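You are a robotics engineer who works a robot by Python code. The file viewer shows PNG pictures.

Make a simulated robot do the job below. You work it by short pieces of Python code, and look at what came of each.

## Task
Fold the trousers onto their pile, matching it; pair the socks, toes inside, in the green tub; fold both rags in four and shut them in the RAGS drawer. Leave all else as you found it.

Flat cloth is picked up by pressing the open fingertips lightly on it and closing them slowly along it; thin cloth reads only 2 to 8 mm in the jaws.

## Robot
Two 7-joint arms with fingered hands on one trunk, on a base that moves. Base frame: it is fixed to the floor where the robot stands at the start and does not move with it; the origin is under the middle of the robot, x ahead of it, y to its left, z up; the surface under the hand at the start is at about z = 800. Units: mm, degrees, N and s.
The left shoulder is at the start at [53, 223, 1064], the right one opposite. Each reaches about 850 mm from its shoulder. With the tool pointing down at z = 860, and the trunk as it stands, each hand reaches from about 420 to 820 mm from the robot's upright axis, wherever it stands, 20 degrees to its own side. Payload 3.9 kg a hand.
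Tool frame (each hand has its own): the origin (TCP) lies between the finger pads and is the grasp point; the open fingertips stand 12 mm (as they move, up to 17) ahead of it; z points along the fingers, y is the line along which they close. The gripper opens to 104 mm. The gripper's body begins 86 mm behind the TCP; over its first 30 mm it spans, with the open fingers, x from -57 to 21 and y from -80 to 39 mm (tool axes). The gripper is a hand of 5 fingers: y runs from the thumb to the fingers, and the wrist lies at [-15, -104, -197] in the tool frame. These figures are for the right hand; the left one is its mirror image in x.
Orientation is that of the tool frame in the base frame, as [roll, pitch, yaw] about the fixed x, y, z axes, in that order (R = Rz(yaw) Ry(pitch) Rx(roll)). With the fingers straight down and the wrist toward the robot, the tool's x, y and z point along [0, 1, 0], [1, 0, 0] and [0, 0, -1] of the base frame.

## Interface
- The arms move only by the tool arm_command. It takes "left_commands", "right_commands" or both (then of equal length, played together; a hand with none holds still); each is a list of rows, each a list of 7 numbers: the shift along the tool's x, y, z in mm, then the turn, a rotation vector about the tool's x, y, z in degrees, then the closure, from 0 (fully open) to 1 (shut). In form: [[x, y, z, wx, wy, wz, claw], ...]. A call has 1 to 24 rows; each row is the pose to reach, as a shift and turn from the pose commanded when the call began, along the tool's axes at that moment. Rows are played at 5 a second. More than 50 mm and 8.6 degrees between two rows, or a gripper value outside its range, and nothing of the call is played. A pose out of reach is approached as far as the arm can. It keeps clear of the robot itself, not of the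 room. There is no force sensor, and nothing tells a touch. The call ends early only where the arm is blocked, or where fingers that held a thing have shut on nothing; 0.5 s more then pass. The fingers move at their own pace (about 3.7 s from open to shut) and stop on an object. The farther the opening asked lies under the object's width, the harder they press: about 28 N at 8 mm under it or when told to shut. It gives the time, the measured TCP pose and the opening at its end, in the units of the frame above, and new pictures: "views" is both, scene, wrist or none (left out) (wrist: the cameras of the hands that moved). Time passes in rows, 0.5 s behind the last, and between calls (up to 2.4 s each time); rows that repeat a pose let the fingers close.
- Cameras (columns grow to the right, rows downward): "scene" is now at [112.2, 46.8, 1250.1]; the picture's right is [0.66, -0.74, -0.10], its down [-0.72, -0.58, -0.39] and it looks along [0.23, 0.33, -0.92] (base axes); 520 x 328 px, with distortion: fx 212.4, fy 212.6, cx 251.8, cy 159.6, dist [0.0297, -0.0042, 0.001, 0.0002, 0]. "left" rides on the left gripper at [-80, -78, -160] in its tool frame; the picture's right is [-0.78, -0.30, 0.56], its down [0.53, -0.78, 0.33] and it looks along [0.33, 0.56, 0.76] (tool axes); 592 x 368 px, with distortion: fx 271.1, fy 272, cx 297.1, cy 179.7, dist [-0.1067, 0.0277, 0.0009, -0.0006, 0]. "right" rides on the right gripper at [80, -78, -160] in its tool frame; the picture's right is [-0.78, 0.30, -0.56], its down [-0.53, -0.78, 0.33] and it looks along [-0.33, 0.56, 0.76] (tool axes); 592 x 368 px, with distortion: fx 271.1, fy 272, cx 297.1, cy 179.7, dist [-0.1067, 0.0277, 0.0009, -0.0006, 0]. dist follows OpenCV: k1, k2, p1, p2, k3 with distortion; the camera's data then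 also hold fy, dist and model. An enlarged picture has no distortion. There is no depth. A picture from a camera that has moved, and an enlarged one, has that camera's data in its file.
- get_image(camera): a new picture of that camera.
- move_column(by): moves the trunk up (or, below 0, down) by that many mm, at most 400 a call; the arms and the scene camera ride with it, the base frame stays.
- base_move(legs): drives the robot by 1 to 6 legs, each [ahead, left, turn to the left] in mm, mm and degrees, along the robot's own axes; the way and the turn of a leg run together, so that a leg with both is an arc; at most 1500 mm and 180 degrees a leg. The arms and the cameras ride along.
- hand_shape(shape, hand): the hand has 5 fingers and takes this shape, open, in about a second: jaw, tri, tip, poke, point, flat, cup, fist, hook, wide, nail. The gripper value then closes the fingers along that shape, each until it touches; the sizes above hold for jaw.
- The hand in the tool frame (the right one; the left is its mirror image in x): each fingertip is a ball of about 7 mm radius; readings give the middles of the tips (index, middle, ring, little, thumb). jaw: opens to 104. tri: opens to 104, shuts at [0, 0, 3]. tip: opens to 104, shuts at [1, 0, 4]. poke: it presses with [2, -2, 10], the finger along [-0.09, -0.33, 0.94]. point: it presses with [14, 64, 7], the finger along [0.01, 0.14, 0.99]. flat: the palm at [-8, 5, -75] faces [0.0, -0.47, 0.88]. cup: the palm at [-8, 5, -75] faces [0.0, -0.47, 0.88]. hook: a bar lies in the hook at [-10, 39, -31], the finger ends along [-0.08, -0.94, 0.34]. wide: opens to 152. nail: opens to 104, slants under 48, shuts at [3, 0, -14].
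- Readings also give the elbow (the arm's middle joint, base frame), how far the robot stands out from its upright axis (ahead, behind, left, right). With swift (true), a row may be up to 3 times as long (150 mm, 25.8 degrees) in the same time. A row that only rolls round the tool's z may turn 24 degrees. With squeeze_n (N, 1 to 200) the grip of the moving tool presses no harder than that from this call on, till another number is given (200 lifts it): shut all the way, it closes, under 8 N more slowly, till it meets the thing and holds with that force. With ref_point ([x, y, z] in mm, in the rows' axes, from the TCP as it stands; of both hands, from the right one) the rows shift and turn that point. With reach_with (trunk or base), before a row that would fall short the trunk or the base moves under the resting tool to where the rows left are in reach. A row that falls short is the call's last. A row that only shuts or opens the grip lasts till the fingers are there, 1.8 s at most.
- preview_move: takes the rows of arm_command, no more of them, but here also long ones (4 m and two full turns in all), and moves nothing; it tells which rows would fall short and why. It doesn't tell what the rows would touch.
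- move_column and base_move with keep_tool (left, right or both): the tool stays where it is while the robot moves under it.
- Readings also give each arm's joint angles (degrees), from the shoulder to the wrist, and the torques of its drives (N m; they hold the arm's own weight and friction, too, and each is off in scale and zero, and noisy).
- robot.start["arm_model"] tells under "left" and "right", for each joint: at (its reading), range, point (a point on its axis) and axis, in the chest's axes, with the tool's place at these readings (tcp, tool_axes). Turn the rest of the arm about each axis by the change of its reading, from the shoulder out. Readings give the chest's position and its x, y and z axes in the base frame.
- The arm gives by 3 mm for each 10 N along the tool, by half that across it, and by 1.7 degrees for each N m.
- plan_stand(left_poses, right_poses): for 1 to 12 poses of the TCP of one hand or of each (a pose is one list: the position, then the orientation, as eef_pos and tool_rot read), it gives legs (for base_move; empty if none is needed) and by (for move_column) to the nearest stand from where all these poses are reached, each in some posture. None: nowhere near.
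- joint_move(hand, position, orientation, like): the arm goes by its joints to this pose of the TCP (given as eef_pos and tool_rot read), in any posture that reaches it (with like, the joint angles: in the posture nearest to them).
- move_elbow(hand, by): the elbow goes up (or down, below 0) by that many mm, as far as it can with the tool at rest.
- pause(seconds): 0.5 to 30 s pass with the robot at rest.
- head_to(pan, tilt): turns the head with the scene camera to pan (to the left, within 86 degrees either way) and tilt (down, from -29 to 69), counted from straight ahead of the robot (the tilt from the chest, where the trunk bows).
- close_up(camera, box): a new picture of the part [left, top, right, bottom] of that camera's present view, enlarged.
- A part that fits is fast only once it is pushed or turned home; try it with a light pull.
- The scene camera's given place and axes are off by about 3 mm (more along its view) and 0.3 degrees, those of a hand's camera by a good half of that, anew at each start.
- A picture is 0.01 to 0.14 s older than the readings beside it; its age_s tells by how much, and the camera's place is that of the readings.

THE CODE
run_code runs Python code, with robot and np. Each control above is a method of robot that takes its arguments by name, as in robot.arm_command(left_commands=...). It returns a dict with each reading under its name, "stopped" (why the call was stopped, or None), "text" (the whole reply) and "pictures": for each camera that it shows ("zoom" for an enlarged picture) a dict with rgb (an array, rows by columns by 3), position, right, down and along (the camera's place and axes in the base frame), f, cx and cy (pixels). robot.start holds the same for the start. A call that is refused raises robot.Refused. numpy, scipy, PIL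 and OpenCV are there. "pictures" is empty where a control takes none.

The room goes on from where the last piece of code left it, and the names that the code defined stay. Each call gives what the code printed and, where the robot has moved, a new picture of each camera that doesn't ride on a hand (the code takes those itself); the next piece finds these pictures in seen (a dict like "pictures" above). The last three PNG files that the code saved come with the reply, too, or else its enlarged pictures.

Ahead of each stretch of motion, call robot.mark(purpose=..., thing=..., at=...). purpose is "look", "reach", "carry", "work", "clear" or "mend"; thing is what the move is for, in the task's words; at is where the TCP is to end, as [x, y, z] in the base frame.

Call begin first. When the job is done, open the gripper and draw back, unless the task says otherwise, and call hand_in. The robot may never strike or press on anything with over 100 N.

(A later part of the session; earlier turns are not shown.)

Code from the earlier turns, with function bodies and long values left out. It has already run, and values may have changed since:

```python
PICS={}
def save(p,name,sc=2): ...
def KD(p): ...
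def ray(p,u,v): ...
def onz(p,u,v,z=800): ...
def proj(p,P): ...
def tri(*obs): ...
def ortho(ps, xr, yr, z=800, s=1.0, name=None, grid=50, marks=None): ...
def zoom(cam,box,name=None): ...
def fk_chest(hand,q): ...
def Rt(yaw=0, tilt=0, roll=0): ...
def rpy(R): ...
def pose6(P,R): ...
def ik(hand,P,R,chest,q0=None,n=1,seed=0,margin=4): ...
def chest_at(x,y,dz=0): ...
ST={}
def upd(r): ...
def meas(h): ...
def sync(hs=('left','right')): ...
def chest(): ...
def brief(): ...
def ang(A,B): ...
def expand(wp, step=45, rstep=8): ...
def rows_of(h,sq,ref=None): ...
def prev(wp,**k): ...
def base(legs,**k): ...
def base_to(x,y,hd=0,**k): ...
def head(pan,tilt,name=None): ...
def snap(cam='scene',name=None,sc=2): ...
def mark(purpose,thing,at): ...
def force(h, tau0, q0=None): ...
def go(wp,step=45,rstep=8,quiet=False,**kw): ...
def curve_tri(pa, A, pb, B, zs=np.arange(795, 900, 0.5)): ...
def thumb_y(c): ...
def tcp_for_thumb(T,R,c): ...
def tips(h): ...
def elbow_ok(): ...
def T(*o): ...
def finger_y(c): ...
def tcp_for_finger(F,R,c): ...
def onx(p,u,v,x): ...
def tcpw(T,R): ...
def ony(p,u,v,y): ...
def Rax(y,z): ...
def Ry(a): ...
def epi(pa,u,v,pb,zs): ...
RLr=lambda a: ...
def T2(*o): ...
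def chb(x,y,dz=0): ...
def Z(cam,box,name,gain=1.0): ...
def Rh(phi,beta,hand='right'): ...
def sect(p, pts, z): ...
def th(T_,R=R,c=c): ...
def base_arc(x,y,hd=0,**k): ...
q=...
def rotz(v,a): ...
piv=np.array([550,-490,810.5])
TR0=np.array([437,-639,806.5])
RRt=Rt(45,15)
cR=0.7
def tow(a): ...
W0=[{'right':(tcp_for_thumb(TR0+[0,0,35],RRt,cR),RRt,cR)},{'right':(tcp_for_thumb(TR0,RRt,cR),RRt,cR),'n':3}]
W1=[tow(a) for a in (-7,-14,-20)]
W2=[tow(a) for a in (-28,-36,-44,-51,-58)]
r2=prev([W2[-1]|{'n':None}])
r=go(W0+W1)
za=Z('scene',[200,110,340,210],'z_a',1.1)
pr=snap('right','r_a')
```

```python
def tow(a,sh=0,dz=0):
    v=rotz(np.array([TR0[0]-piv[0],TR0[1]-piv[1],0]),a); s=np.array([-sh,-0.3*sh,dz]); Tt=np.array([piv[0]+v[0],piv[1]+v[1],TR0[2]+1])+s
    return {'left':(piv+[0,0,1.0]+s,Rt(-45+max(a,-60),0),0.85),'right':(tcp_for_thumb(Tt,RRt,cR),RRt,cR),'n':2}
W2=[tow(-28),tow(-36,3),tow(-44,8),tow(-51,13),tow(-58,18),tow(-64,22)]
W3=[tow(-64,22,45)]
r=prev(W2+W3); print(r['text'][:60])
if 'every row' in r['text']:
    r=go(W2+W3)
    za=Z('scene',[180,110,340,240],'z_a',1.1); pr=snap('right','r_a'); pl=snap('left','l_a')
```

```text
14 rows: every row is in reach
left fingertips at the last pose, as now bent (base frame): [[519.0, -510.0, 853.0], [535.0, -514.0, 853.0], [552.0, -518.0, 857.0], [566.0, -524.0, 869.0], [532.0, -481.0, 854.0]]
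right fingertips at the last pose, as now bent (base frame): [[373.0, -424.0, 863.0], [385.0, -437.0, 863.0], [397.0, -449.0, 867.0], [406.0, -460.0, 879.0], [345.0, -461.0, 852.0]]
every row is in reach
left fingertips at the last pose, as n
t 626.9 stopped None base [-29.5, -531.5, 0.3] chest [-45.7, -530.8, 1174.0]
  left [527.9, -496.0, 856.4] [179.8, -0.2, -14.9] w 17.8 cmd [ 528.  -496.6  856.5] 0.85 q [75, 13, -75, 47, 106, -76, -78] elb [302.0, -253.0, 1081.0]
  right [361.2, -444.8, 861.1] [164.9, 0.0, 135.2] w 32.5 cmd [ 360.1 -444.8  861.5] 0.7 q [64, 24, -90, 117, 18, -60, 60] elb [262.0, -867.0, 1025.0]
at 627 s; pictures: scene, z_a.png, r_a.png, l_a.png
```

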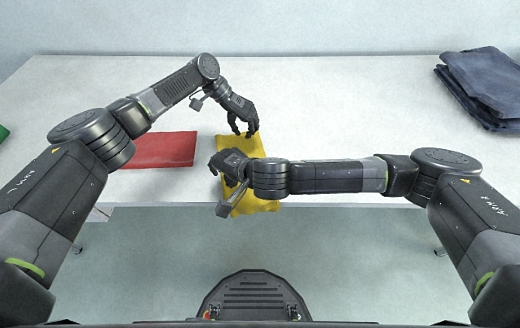

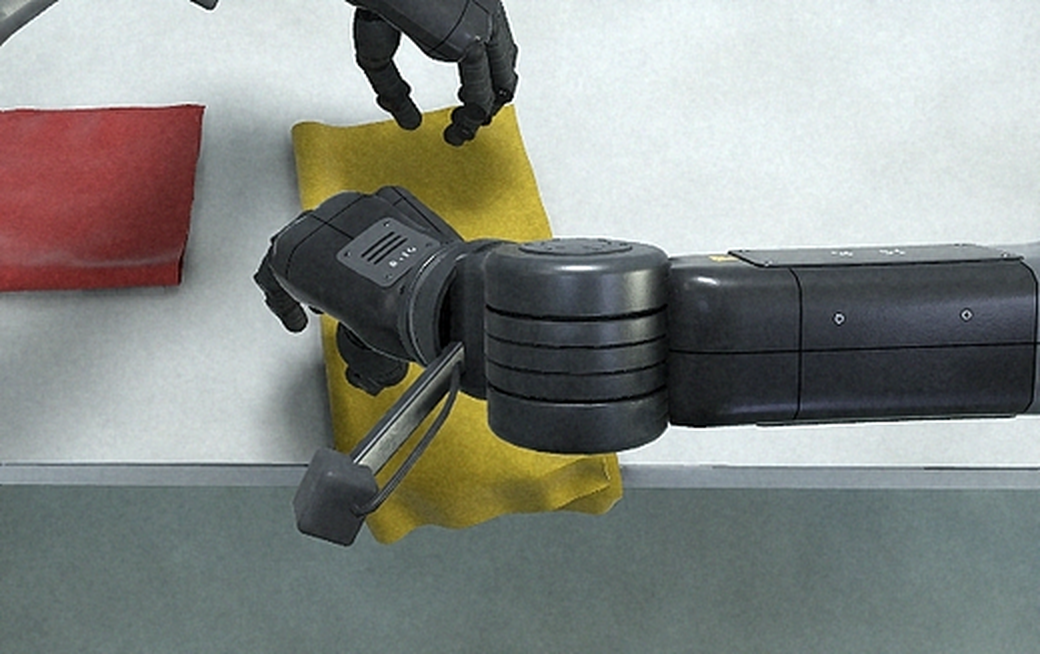

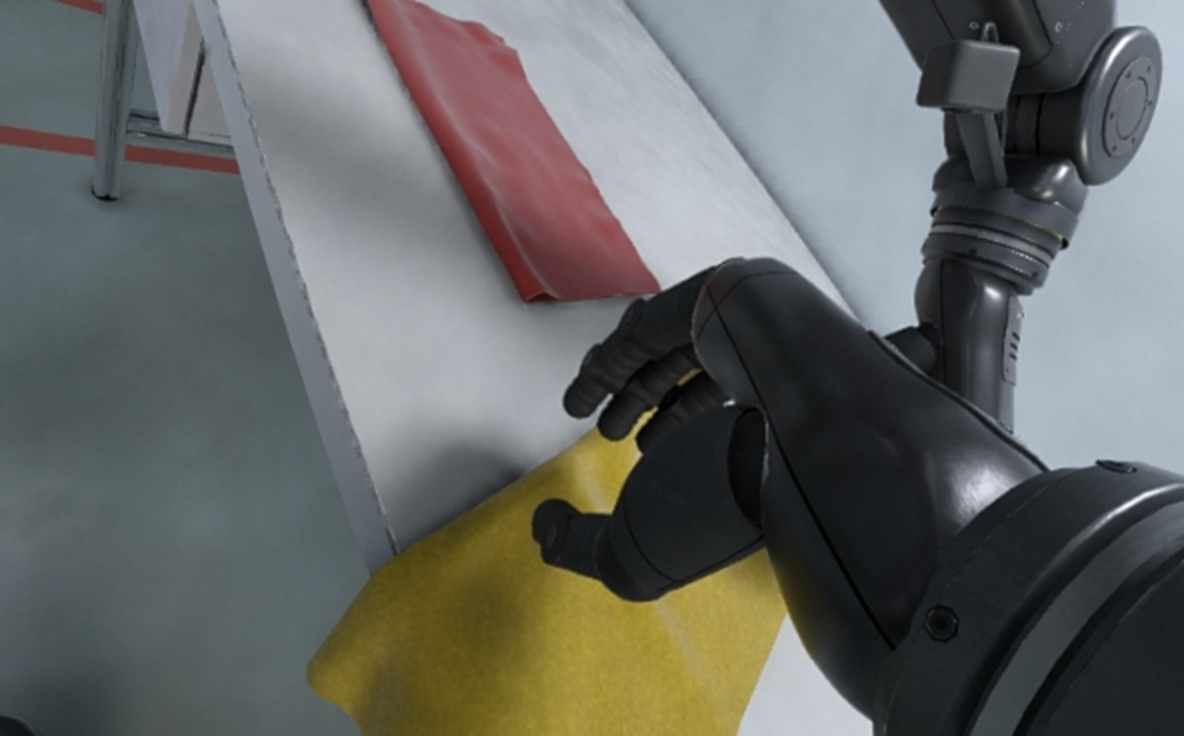

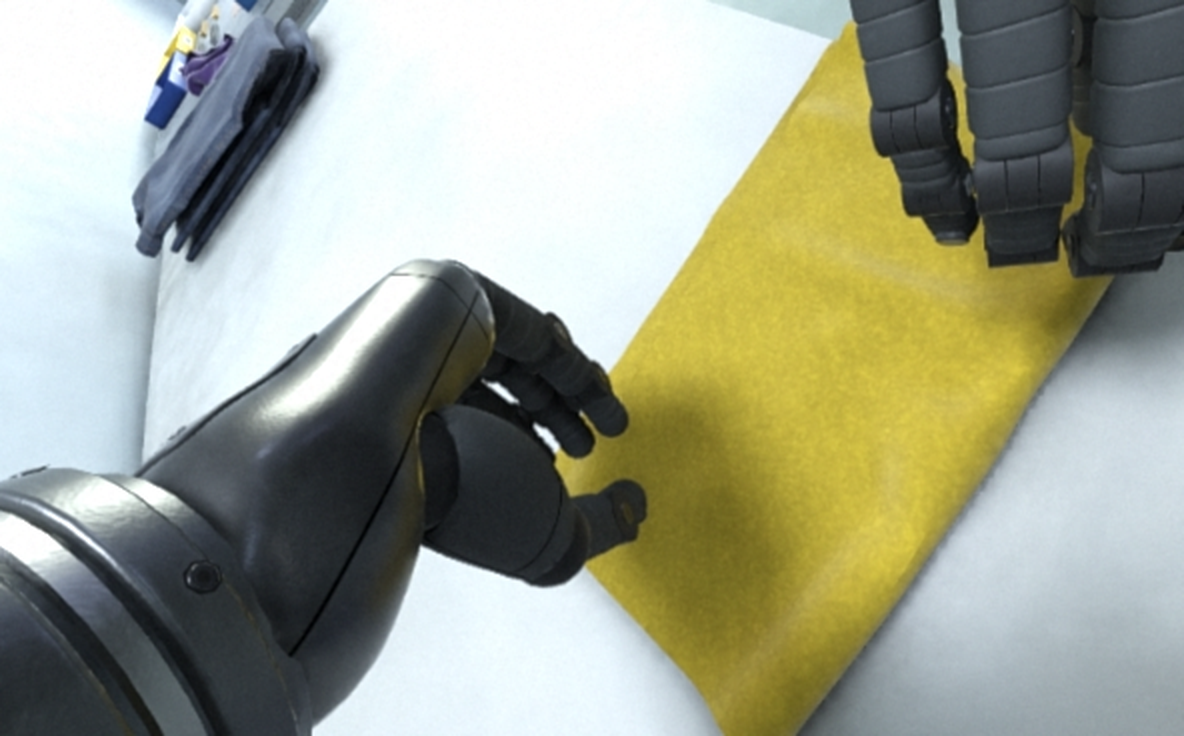

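```python
pr=PICS['r_a']
print('roll corner',T2((za,385,545),(pr,308,672)))
for u,v in [(470,526),(570,510),(620,505),(590,495)]: print([onz(za,u/2,v/2,z) for z in (780,795)])
print([onz(za,u/2,v/2,803) for u,v in [(335,460),(618,456),(293,130),(513,104)]])
c,Rc=chest()
for dz in (0,-120):
  ch=(np.array([-70-16,-90,c[2]+dz]),Rc); q=np.array([44,51,-117,124,-69,-84,115.])
  for x,z,t in [(260,850,50),(290,685,55),(200,685,55),(100,685,55),(10,685,55)]:
    e,q=ik('left',[x,213,z],Rt(0,t),ch,q0=q); print(dz,x,round(e,2),q)
```

```text
roll corner (array([ 296.7, -469.3,  724.5]), [2.7, 2.7])
[array([ 289.3, -524.7,  780. ]), array([ 283.5, -524.9,  795. ])]
[array([ 299.1, -582.6,  780. ]), array([ 293. , -581.3,  795. ])]
[array([ 302.3, -611.9,  780. ]), array([ 296.1, -609.8,  795. ])]
[array([ 308.4, -594.8,  780. ]), array([ 302.1, -593.1,  795. ])]
[array([ 319.5, -447.2,  803. ]), array([ 322.5, -609.7,  803. ]), array([ 572.8, -396.8,  803. ]), array([ 598.5, -553.6,  803. ])]
0 260 0.0 [  45.6   77.4 -117.8  129.3  -71.7  -82.3  129.4]
0 290 0.0 [  32.8   50.6 -114.7   86.9  -72.3  -90.8  147.8]
0 200 0.0 [  24.7   52.1 -117.9   90.6  -77.6 -101.4  145.8]
0 100 0.0 [  11.3   51.6 -116.6   89.2  -85.2 -111.   144.3]
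0 10 0.0 [ -12.8   50.6  -96.8   83.   -99.  -111.   145.4]
-120 260 35.04 [  84.7   97.5 -143.   140.   -77.   -64.2  132.5]
-120 290 0.0 [  57.1   63.  -134.4  114.9  -68.7  -94.3  137.9]
-120 200 0.0 [  47.5   64.4 -139.3  118.9  -78.9 -105.9  134.9]
-120 100 0.0 [  19.    67.5 -124.5  117.4  -94.8 -111.   131. ]
-120 10 0.0 [ -19.2   66.7  -95.   111.  -109.2 -111.   131.8]
at 627 s; pictures: none, as the robot has not moved
```

```python
RE=Rt(14,48)
def thr(T_,c=0.5,R=None): 
    R=RE if R is None else R
    return (tcp_for_thumb(np.array(T_,float),R,c),R,c)
mark('reach','yellow rag',[307,-522,811])
W=[{'right':thr([262,-505,835],0.55,Rt(25,35)),'left':([450,-370,900],Rt(-60,20),0.7)},
   {'right':thr([256,-530,760]),'left':([330,-270,905],Rt(-15,45),0.6)}]
r=prev(W); print(r['text'][:200])
if 'every row' in r['text']:
    r=go(W); print(tips('right'))
    za=Z('scene',[180,110,340,240],'z_a',1.1); pr=snap('right','r_a')
```

```text
14 rows: every row is in reach
left fingertips at the last pose, as now bent (base frame): [[342.0, -279.0, 912.0], [346.0, -263.0, 912.0], [348.0, -246.0, 915.0], [345.0, -229.0, 925.0], [322.0, -268.0, 891.0]]
right fingertips at the last pose, as now bent (base frame): [[293.0, -515.0, 801.0], [297.0, -532.0, 800.0], [299.0, -549.0, 804.0], [295.0, -564.0, 813.0], [264.0, -529.0, 767.0]]
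every row is in reach
left fingertips at the last pose, as now bent (base frame): [[342.0, -279.0, 912.0], [346.0, -263.0, 912.0], [348.0, -246.0, 915.0], [345.0, -229.0, 925.0], [322.0, -268.0, 891.0
t 631.2 stopped None base [-29.5, -531.5, 0.3] chest [-49.6, -529.8, 1173.9]
  left [329.7, -270.9, 904.7] [134.7, 0.2, 75.0] w 42.7 cmd [ 330. -270.  905.] 0.6 q [-39, 44, 8, 137, -17, -14, 55] elb [-148.0, -79.0, 984.0]
  right [276.3, -525.1, 786.3] [131.8, 0.3, 104.2] w 51.1 cmd [ 275.9 -525.   787.3] 0.5 q [27, 27, -103, 114, -67, -85, 97] elb [115.0, -887.0, 899.0]
[[ 299.4 -513.   808.3]
 [ 304.1 -529.2  808.3]
 [ 304.6 -547.3  810.6]
 [ 300.7 -563.   821.2]
 [ 256.8 -530.6  758.9]]
at 631 s; pictures: scene, z_a.png, r_a.png
```

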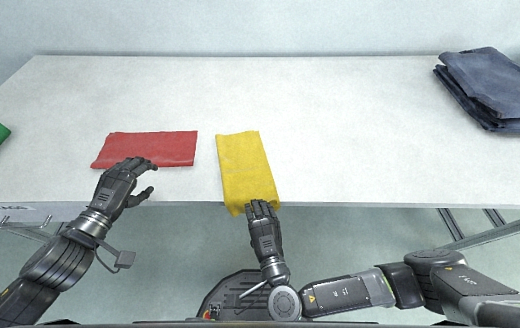

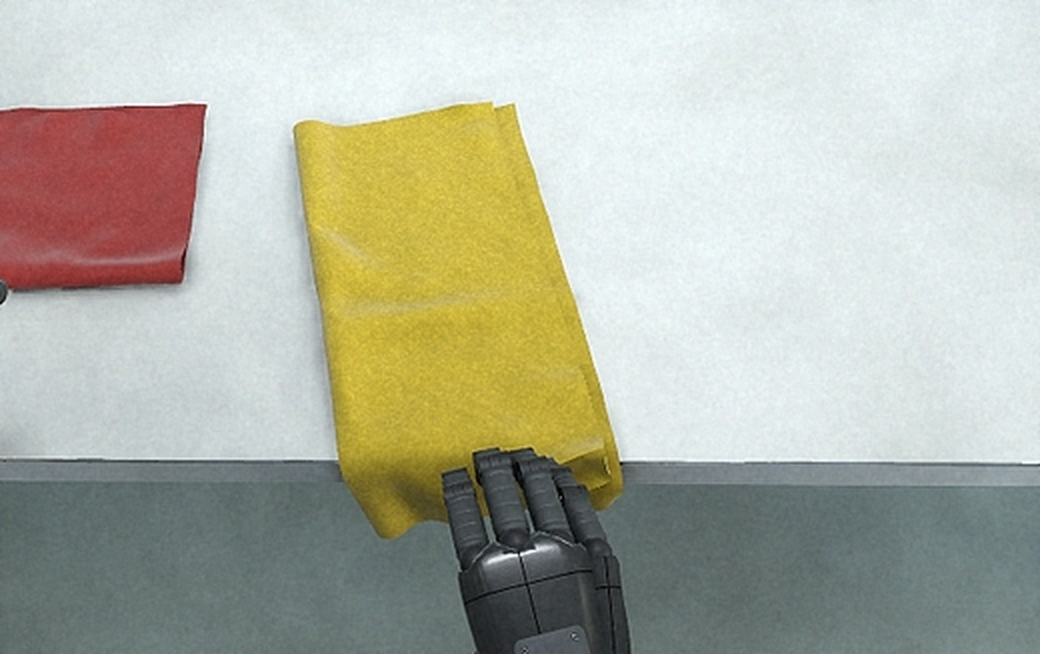

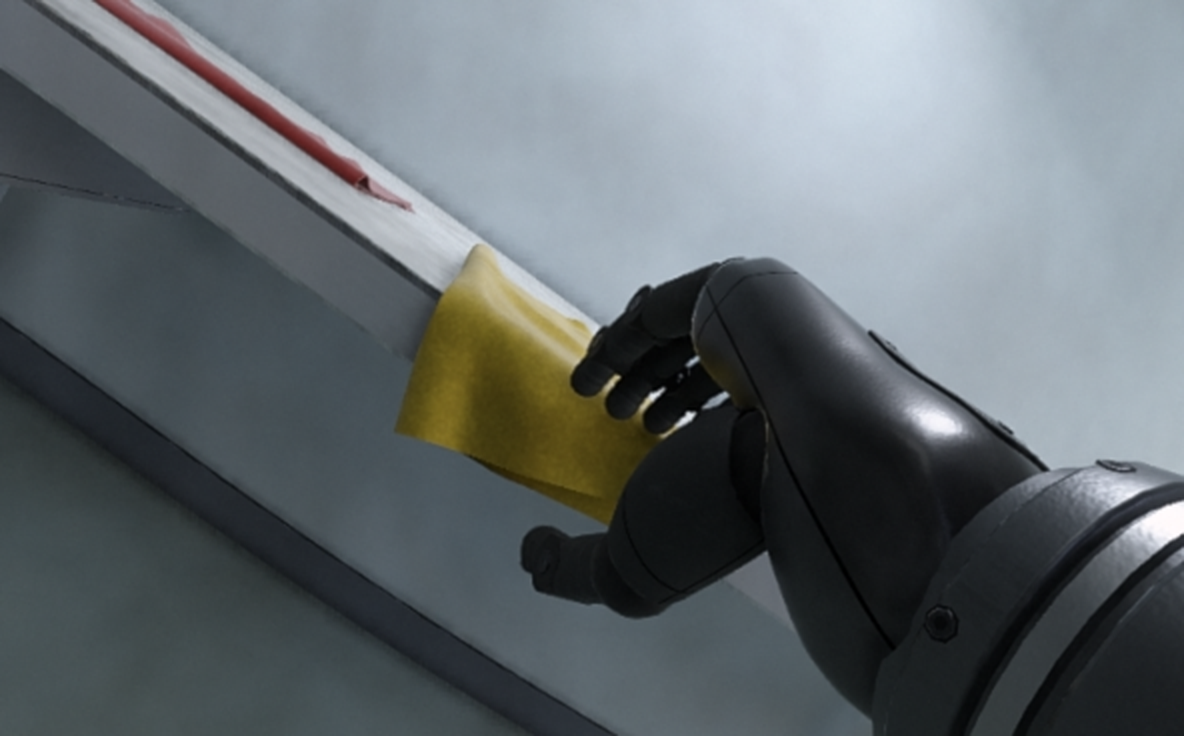

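```python
pr=PICS['r_a']
print('roll corner',T2((za,388,539),(pr,396,432)))
for u,v in [(470,456),(520,483),(560,502),(605,522),(600,497)]:
    print((u,v),[onx(pr,u/2,v/2,x) for x in (295,303,310)])
zb=Z('right',[180,110,340,290],'z_b',1.8)
```

```text
roll corner (array([ 290.5, -469.3,  749.1]), [5.3, 5.3])
(470, 456) [array([ 295. , -492.2,  756.7]), array([ 303. , -492.3,  753.6]), array([ 310. , -492.4,  751. ])]
(520, 483) [array([ 295. , -514.3,  759.4]), array([ 303. , -515.2,  756.4]), array([ 310. , -516.1,  753.8])]
(560, 502) [array([ 295. , -531.6,  762.3]), array([ 303. , -533.2,  759.5]), array([ 310. , -534.7,  757. ])]
(605, 522) [array([ 295. , -551. ,  766.1]), array([ 303. , -553.4,  763.4]), array([ 310. , -555.5,  761.1])]
(600, 497) [array([ 295. , -543.1,  773.4]), array([ 303. , -545.2,  771. ]), array([ 310. , -547. ,  768.9])]
at 631 s; pictures: z_b.png
```

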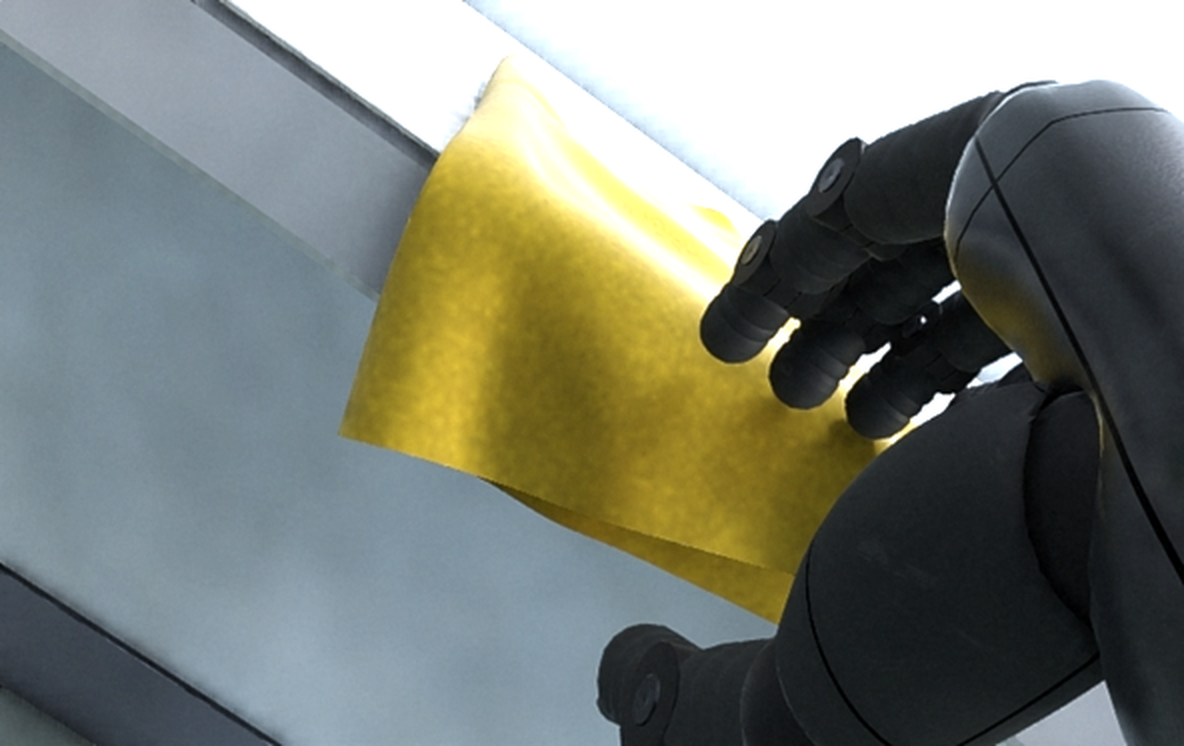

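```python
R7=Rt(14,68)
W=[{'right':thr([268,-533,740],0.25,R7),'n':5},{'right':thr([316,-526,739],0.22,R7),'n':2},{'right':thr([315,-526,754],0.25,R7),'n':1},
   {'right':thr([301,-528,763],0.3,Rt(14,64)),'n':2},{'right':thr([298,-528,780],0.4,Rt(14,58)),'n':2},{'right':thr([299,-528,797],0.55,Rt(14,52)),'n':2}]
r=prev(W); print(r['text'][:200])
if 'every row' in r['text']:
    r=go(W); print(tips('right'))
    za=Z('scene',[200,160,320,240],'z_a',1.1); zb=Z('right',[180,110,340,290],'z_b',1.8)
```

```text
14 rows: every row is in reach
right fingertips at the last pose, as now bent (base frame): [[338.0, -513.0, 847.0], [342.0, -529.0, 847.0], [343.0, -546.0, 849.0], [339.0, -563.0, 858.0], [299.0, -529.0, 794.0]]
every row is in reach
right fingertips at the last pose, as now bent (base frame): [[338.0, -513.0, 847.0], [342.0, -529.0, 847.0], [343.0, -546.0, 849.0], [339.0, -563.0, 858.0], [299.0, -529.0, 794.
t 634.5 stopped None base [-29.5, -531.5, 0.3] chest [-49.6, -529.8, 1173.9]
  left [329.5, -270.8, 904.8] [134.6, 0.2, 75.0] w 42.7 cmd [ 330. -270.  905.] 0.6 q [-39, 44, 8, 138, -17, -14, 55] elb [-148.0, -79.0, 984.0]
  right [315.5, -523.9, 822.5] [128.0, 0.2, 104.2] w 44.8 cmd [ 315.5 -523.9  823.6] 0.55 q [31, 28, -100, 116, -65, -83, 96] elb [135.0, -891.0, 911.0]
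[[ 334.  -513.4  842. ]
 [ 341.8 -528.4  846.1]
 [ 340.5 -546.2  844.4]
 [ 335.8 -563.   854.2]
 [ 301.  -526.5  799.2]]
at 635 s; pictures: scene, z_a.png, z_b.png
```

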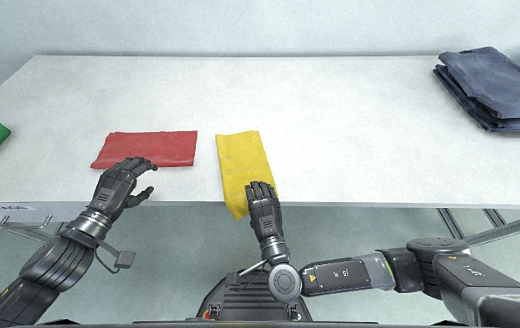

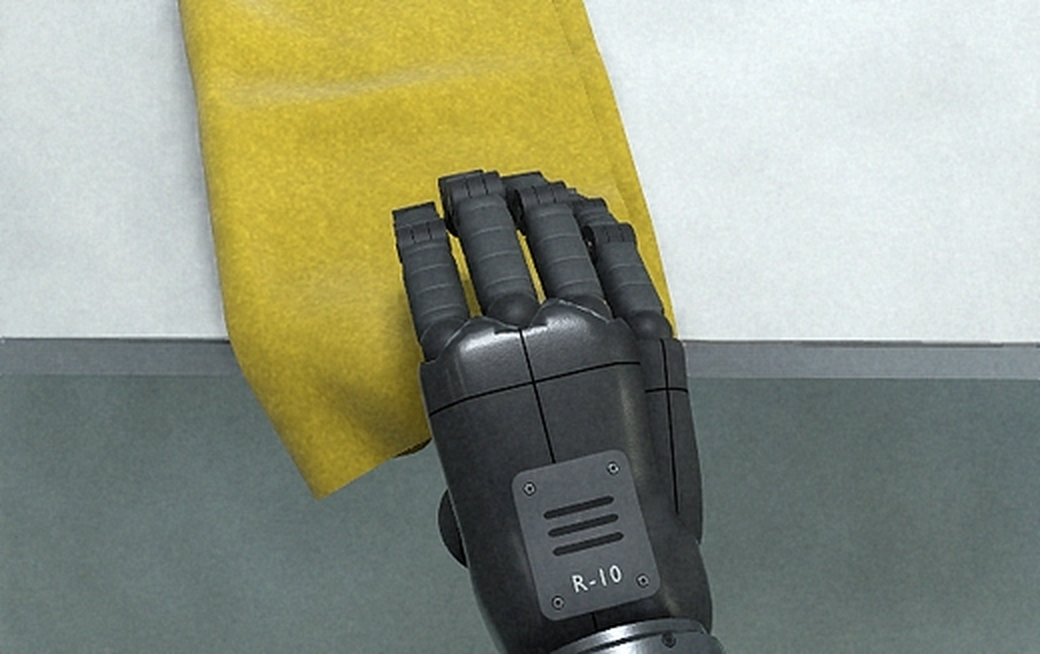

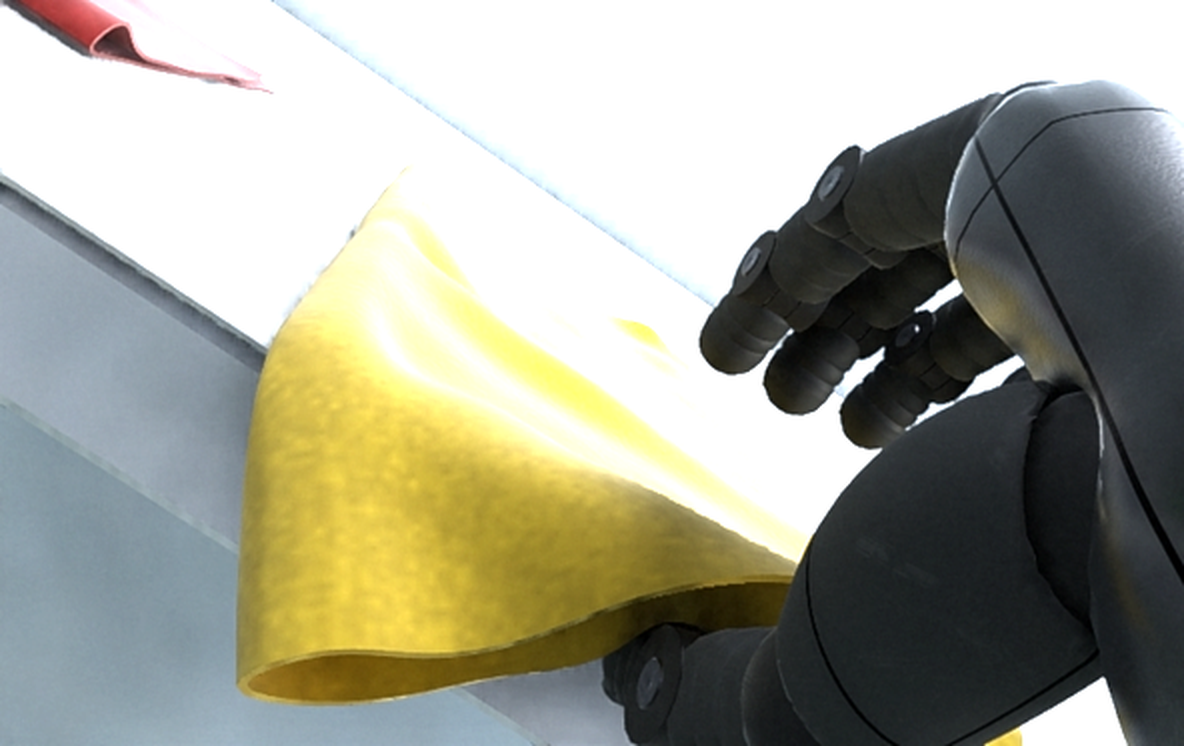

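```python
r=go([{'right':thr([301,-528,804],1.0,Rt(14,50)),'n':10}],squeeze_n=22); print(tips('right'))
za=Z('scene',[200,160,320,240],'z_a',1.1); zb=Z('right',[180,110,340,290],'z_b',1.5)
```

```text
t 638.3 stopped None base [-29.5, -531.5, 0.3] chest [-49.9, -529.8, 1174.1]
  left [329.4, -270.9, 904.8] [134.6, 0.2, 75.0] w 42.7 cmd [ 330. -270.  905.] 0.6 q [-39, 44, 8, 137, -17, -14, 55] elb [-148.0, -79.0, 984.0]
  right [305.0, -527.2, 811.4] [129.7, 0.0, 104.1] w 0.0 cmd [ 303.8 -527.3  812.1] 1.0 q [30, 28, -101, 116, -65, -83, 96] elb [130.0, -893.0, 910.0]
[[ 309.6 -520.6  811.4]
 [ 312.5 -537.6  809. ]
 [ 312.3 -553.2  811.3]
 [ 308.1 -570.9  820.3]
 [ 304.  -528.9  802.4]]
at 638 s; pictures: scene, z_a.png, z_b.png
```

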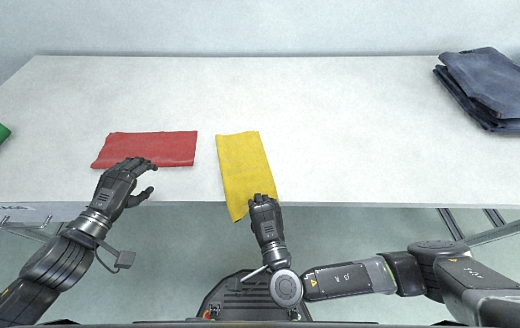

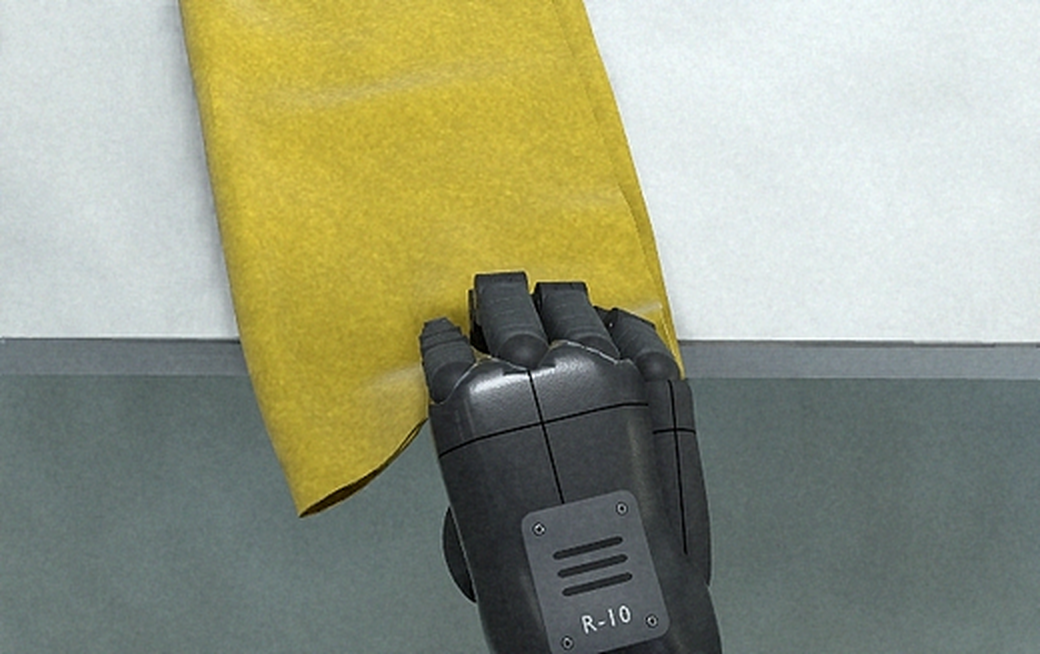

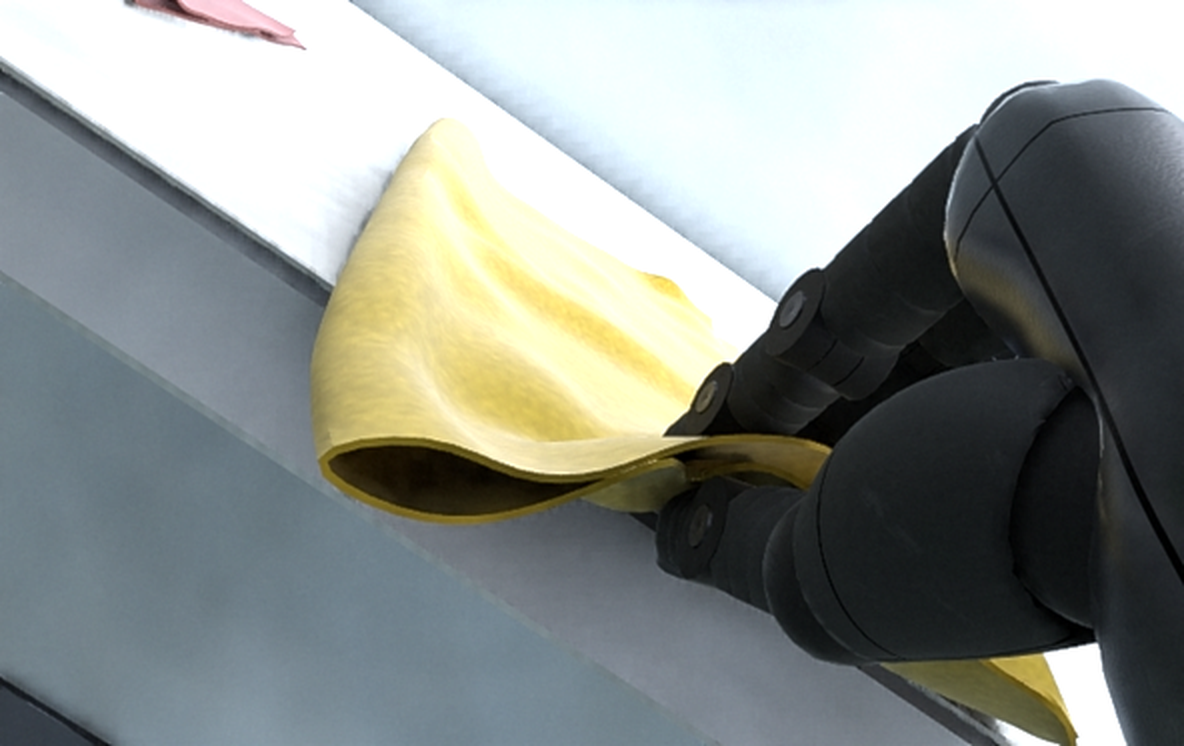

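```python
mark('carry','yellow rag',[220,45,1140])
W=[{'right':([325,-522,880],Rt(14,30),1.0)},{'right':([400,-508,1010],Rt(14,12),1.0)},{'right':([450,-500,1140],Rt(10,3),1.0)}]
r=prev(W,step=35); print(r['text'][:100])
if 'every row' in r['text']:
    r=go(W,step=35)
    za=Z('scene',[170,30,340,200],'z_a',1.1); pr=snap('right','r_a')
```

```text
12 rows: every row is in reach
right fingertips at the last pose, as now bent (base frame): [[454.0, -494.0, 1135.0], [455.0, -511.0, 1135.0], [455.0, -526.0, 1140.0], [460.0, -542.0, 1152.0], [443.0, -502.0, 1135.0]]
every row is in reach
right fingertips at the last pose, as now bent (base frame): [[454.0, -494.0, 
t 641.3 stopped None base [-29.5, -531.5, 0.3] chest [-48.4, -529.0, 1174.5]
  left [330.2, -270.8, 904.6] [134.7, 0.2, 75.0] w 42.7 cmd [ 330. -270.  905.] 0.6 q [-39, 44, 8, 138, -17, -14, 55] elb [-149.0, -79.0, 984.0]
  right [450.4, -499.2, 1139.9] [177.2, 0.3, 100.1] w 0.0 cmd [ 450. -500. 1140.] 1.0 q [93, 11, -61, 99, 55, -105, 63] elb [317.0, -800.0, 1187.0]
at 644 s; pictures: scene, z_a.png, r_a.png
```

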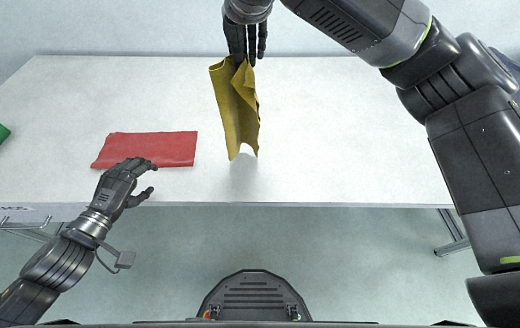

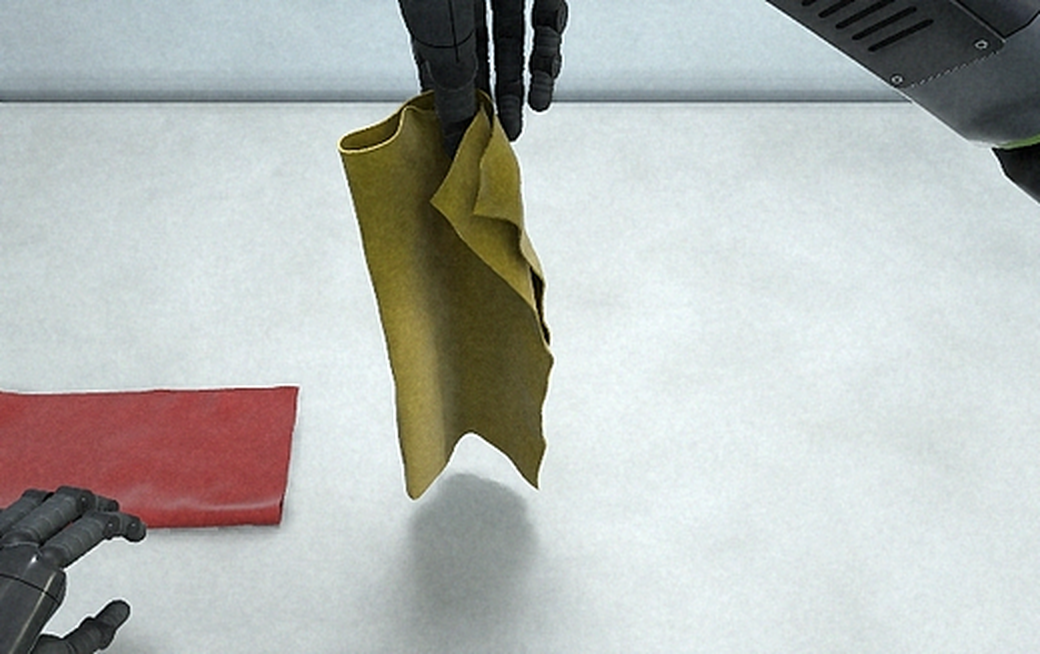

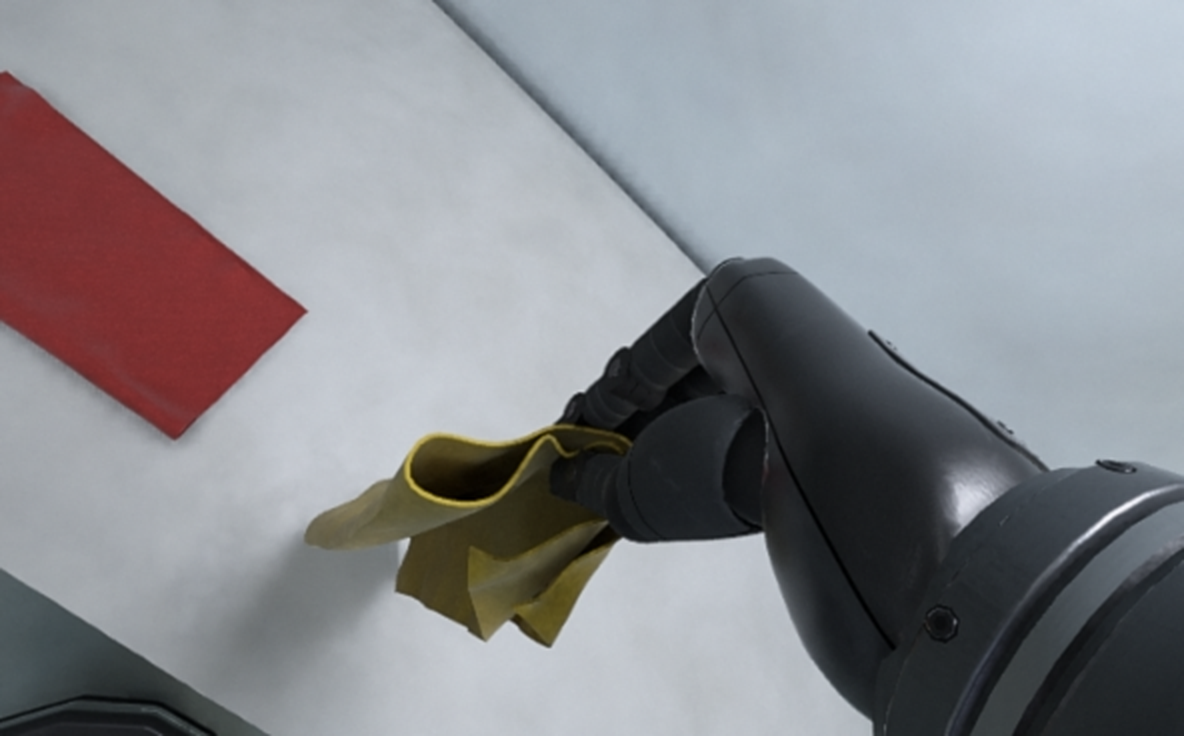

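```python
r=base_arc(-250,40,0)
ps=snap('scene','s_a'); pl=snap('left','l_a')
```

```text
t 648.5 stopped None base [-246.9, 47.2, -0.6] chest [-265.1, 51.0, 1174.5]
  left [116.4, 306.1, 904.2] [134.8, 0.1, 74.5] w 42.7 cmd [116.4 306.1 904.2] 0.6 q [-39, 44, 8, 137, -17, -14, 55] elb [-360.0, 502.0, 985.0]
  right [234.5, 76.3, 1139.5] [177.0, 0.3, 99.5] w 0.0 cmd [ 234.5   76.3 1139.5] 1.0 q [93, 11, -61, 99, 55, -105, 63] elb [97.0, -224.0, 1187.0]
at 651 s; pictures: scene, s_a.png, l_a.png
```

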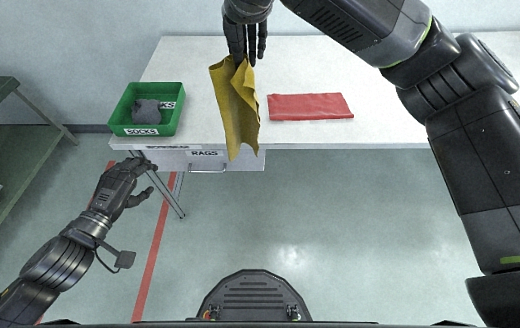

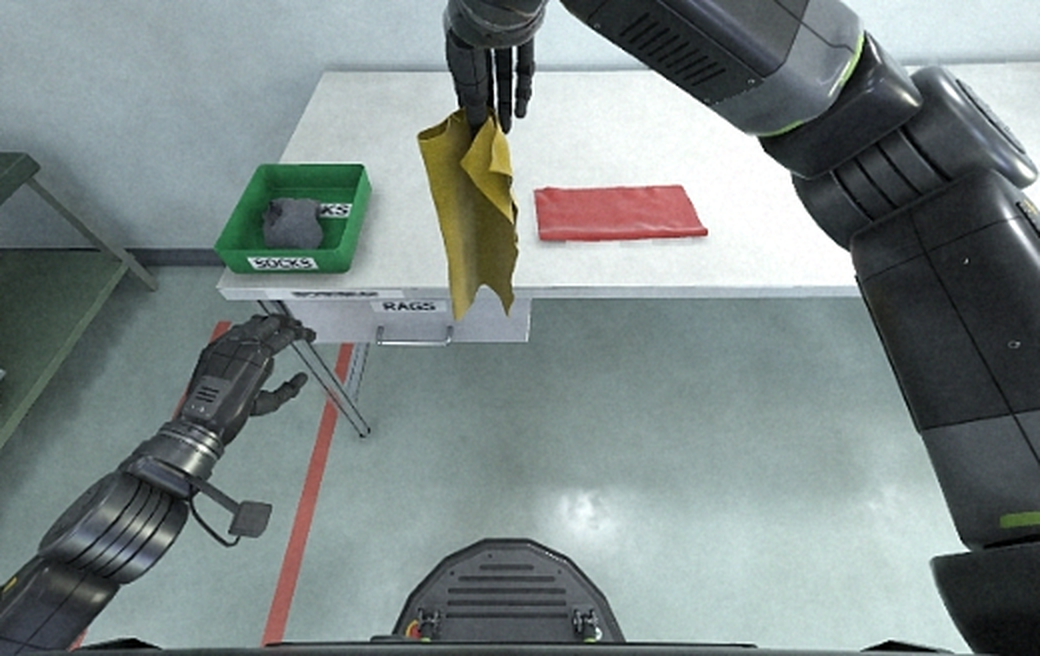

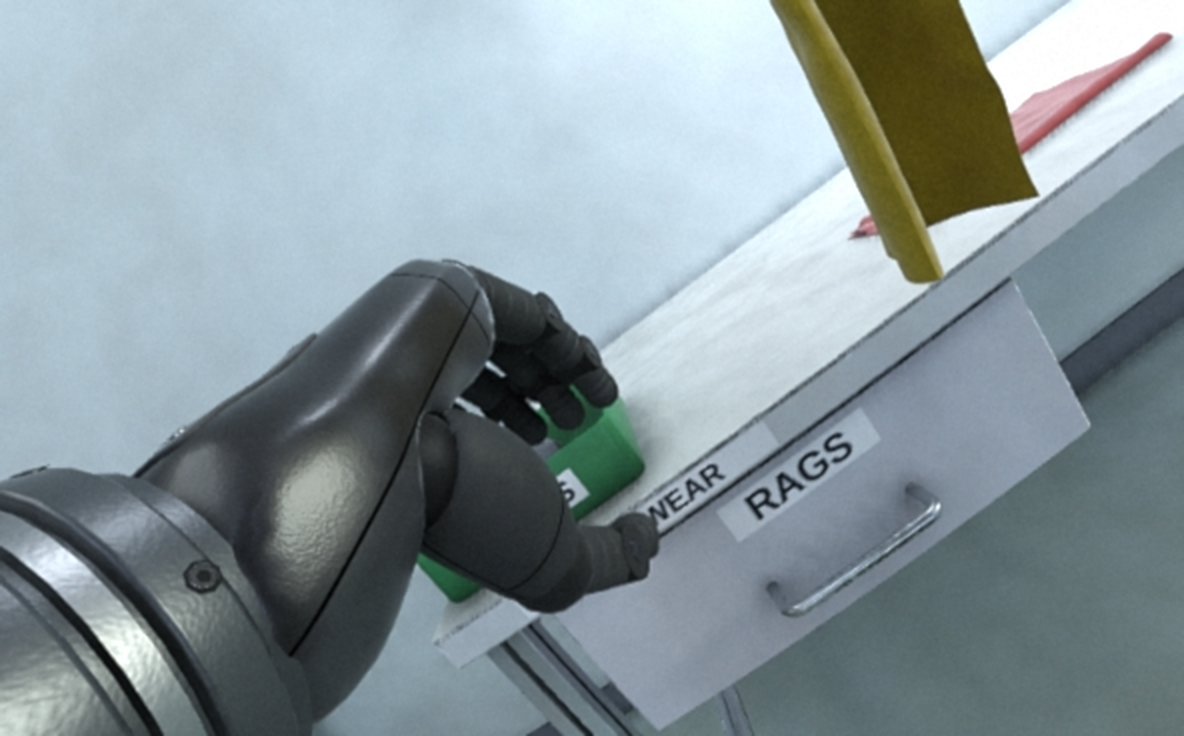

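```python
za=Z('scene',[175,145,275,185],'z_a',1.1); zb=Z('left',[360,225,490,320],'z_b',1.1)
```

```text
at 652 s; pictures: z_a.png, z_b.png
```

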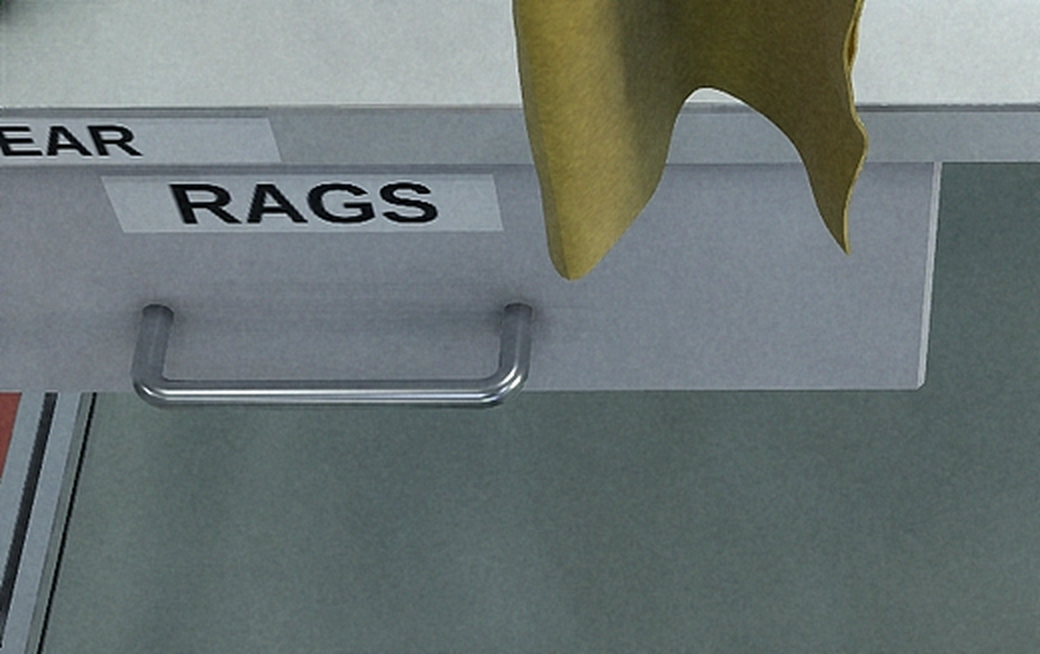

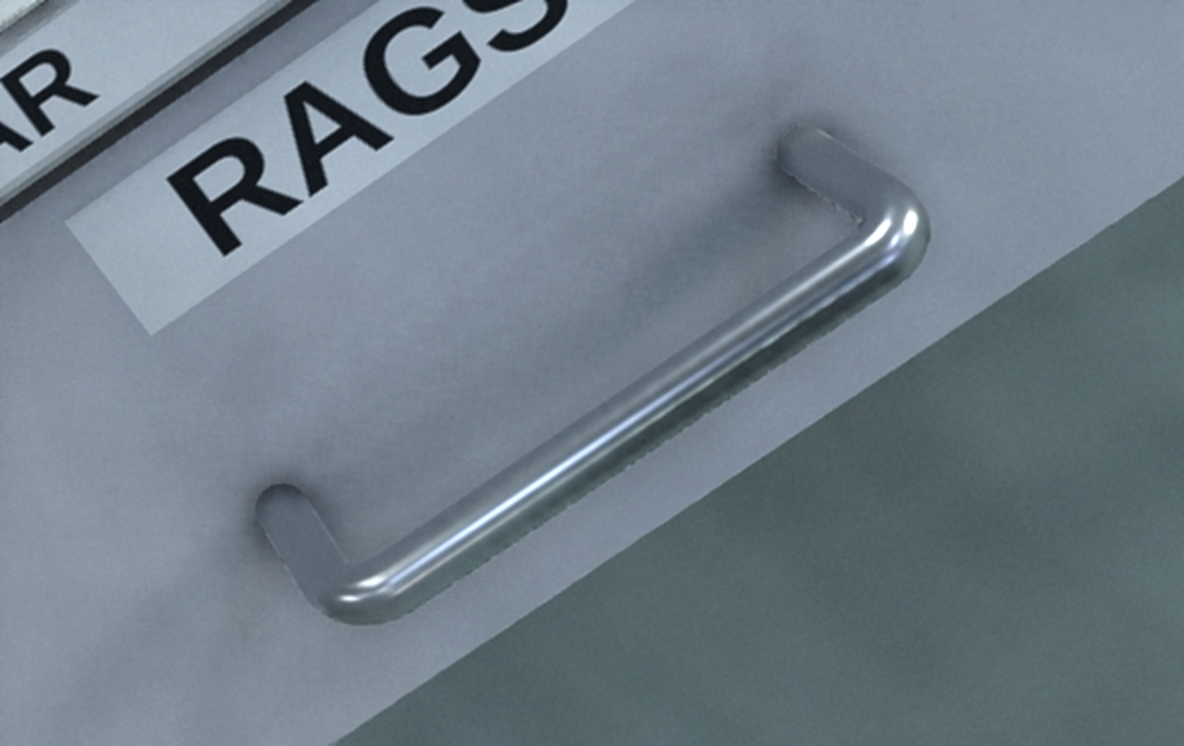

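```python
pl=PICS['l_a']
print('post L',T2((za,157,315),(zb,282,507)),'post R',T2((za,517,314),(zb,803,150)))
print('bend L',T2((za,152,388),(zb,350,597)),'bend R',T2((za,508,389),(zb,903,232)))
print('label',T2((za,123,232),(zb,152,335)))
print('front BR',T2((za,918,387),(pl,1088,428)), 'TR',onx(pl,1012/2,280/2,325),'BL',onx(pl,660/2,729/2,325),'TL',onx(pl,560/2,615/2,325))
print('bar line',[onx(zb,620/2,425/2,x) for x in (275,280,285,290)])
```

```text
post L (array([337.2, 299.2, 656.3]), [0.8, 0.8]) post R (array([336.7, 157. , 656.7]), [0.7, 0.7])
bend L (array([305. , 296.9, 653.7]), [1.3, 1.3]) bend R (array([304.4, 158.8, 652.4]), [0.8, 0.8])
label (array([337.8, 299.3, 709.9]), [0.5, 0.5])
front BR (array([342.3,  -4.6, 593.3]), [0.4, 0.4]) TR [325.    5.4 758.6] BL [325.  452.1 610.9] TL [325.  450.4 754.9]
bar line [array([275. , 233.7, 677.5]), array([280. , 233.1, 673.3]), array([285. , 232.5, 669.1]), array([290. , 231.9, 665. ])]
at 652 s; pictures: none, as the robot has not moved
```

```python
PICS['h0']=zb
mark('reach','RAGS drawer',[308,220,652])
RD=Rt(0,65)
W=[{'left':([252,222,680],RD,0.55)}]
r=prev(W); print(r['text'][:100])
r2=prev(W+[{'left':([312,222,650],RD,0.55)},{'left':([30,222,650],RD,0.55)}]); print(r2['text'][:300])
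if 'every row' in r['text']:
    r=go(W); zb=Z('left',[260,130,460,300],'z_b',1.1)
```

```text
7 rows: every row is in reach
left fingertips at the last pose, as now bent (base frame): [[267.0, 216.0, 704.0], [267.0, 233.0, 704.0], [264.0, 250.0, 706.0], [254.0, 265.0, 712.0], [243.0, 222.0, 654.0]]
every row is in reach
left fingertips at the last pose, as now bent (base frame): [[267.0, 216.0, 70
16 rows: every row is in reach
left fingertips at the last pose, as now bent (base frame): [[45.0, 216.0, 674.0], [45.0, 233.0, 674.0], [42.0, 250.0, 677.0], [31.0, 265.0, 683.0], [21.0, 222.0, 624.0]]
every row is in reach
left fingertips at the last pose, as now bent (base frame): [[45.0, 216.0, 674.0], [45.0, 233.0, 674.0], [42.0, 250.0, 677.0], [31.0, 265.0, 683.0], [21.0, 222.0, 624.0]]
t 654.5 stopped None base [-246.9, 47.2, -0.6] chest [-264.1, 49.0, 1174.3]
  left [252.0, 221.8, 679.3] [115.0, -0.1, 90.0] w 46.5 cmd [252. 222. 680.] 0.55 q [0, -7, 6, 60, -11, 44, 2] elb [-216.0, 232.0, 848.0]
  right [235.5, 74.6, 1139.1] [177.0, 0.2, 99.5] w 0.0 cmd [ 234.5   76.3 1139.5] 1.0 q [93, 11, -61, 99, 55, -105, 63] elb [98.0, -223.0, 1187.0]
at 655 s; pictures: scene, z_b.png
```

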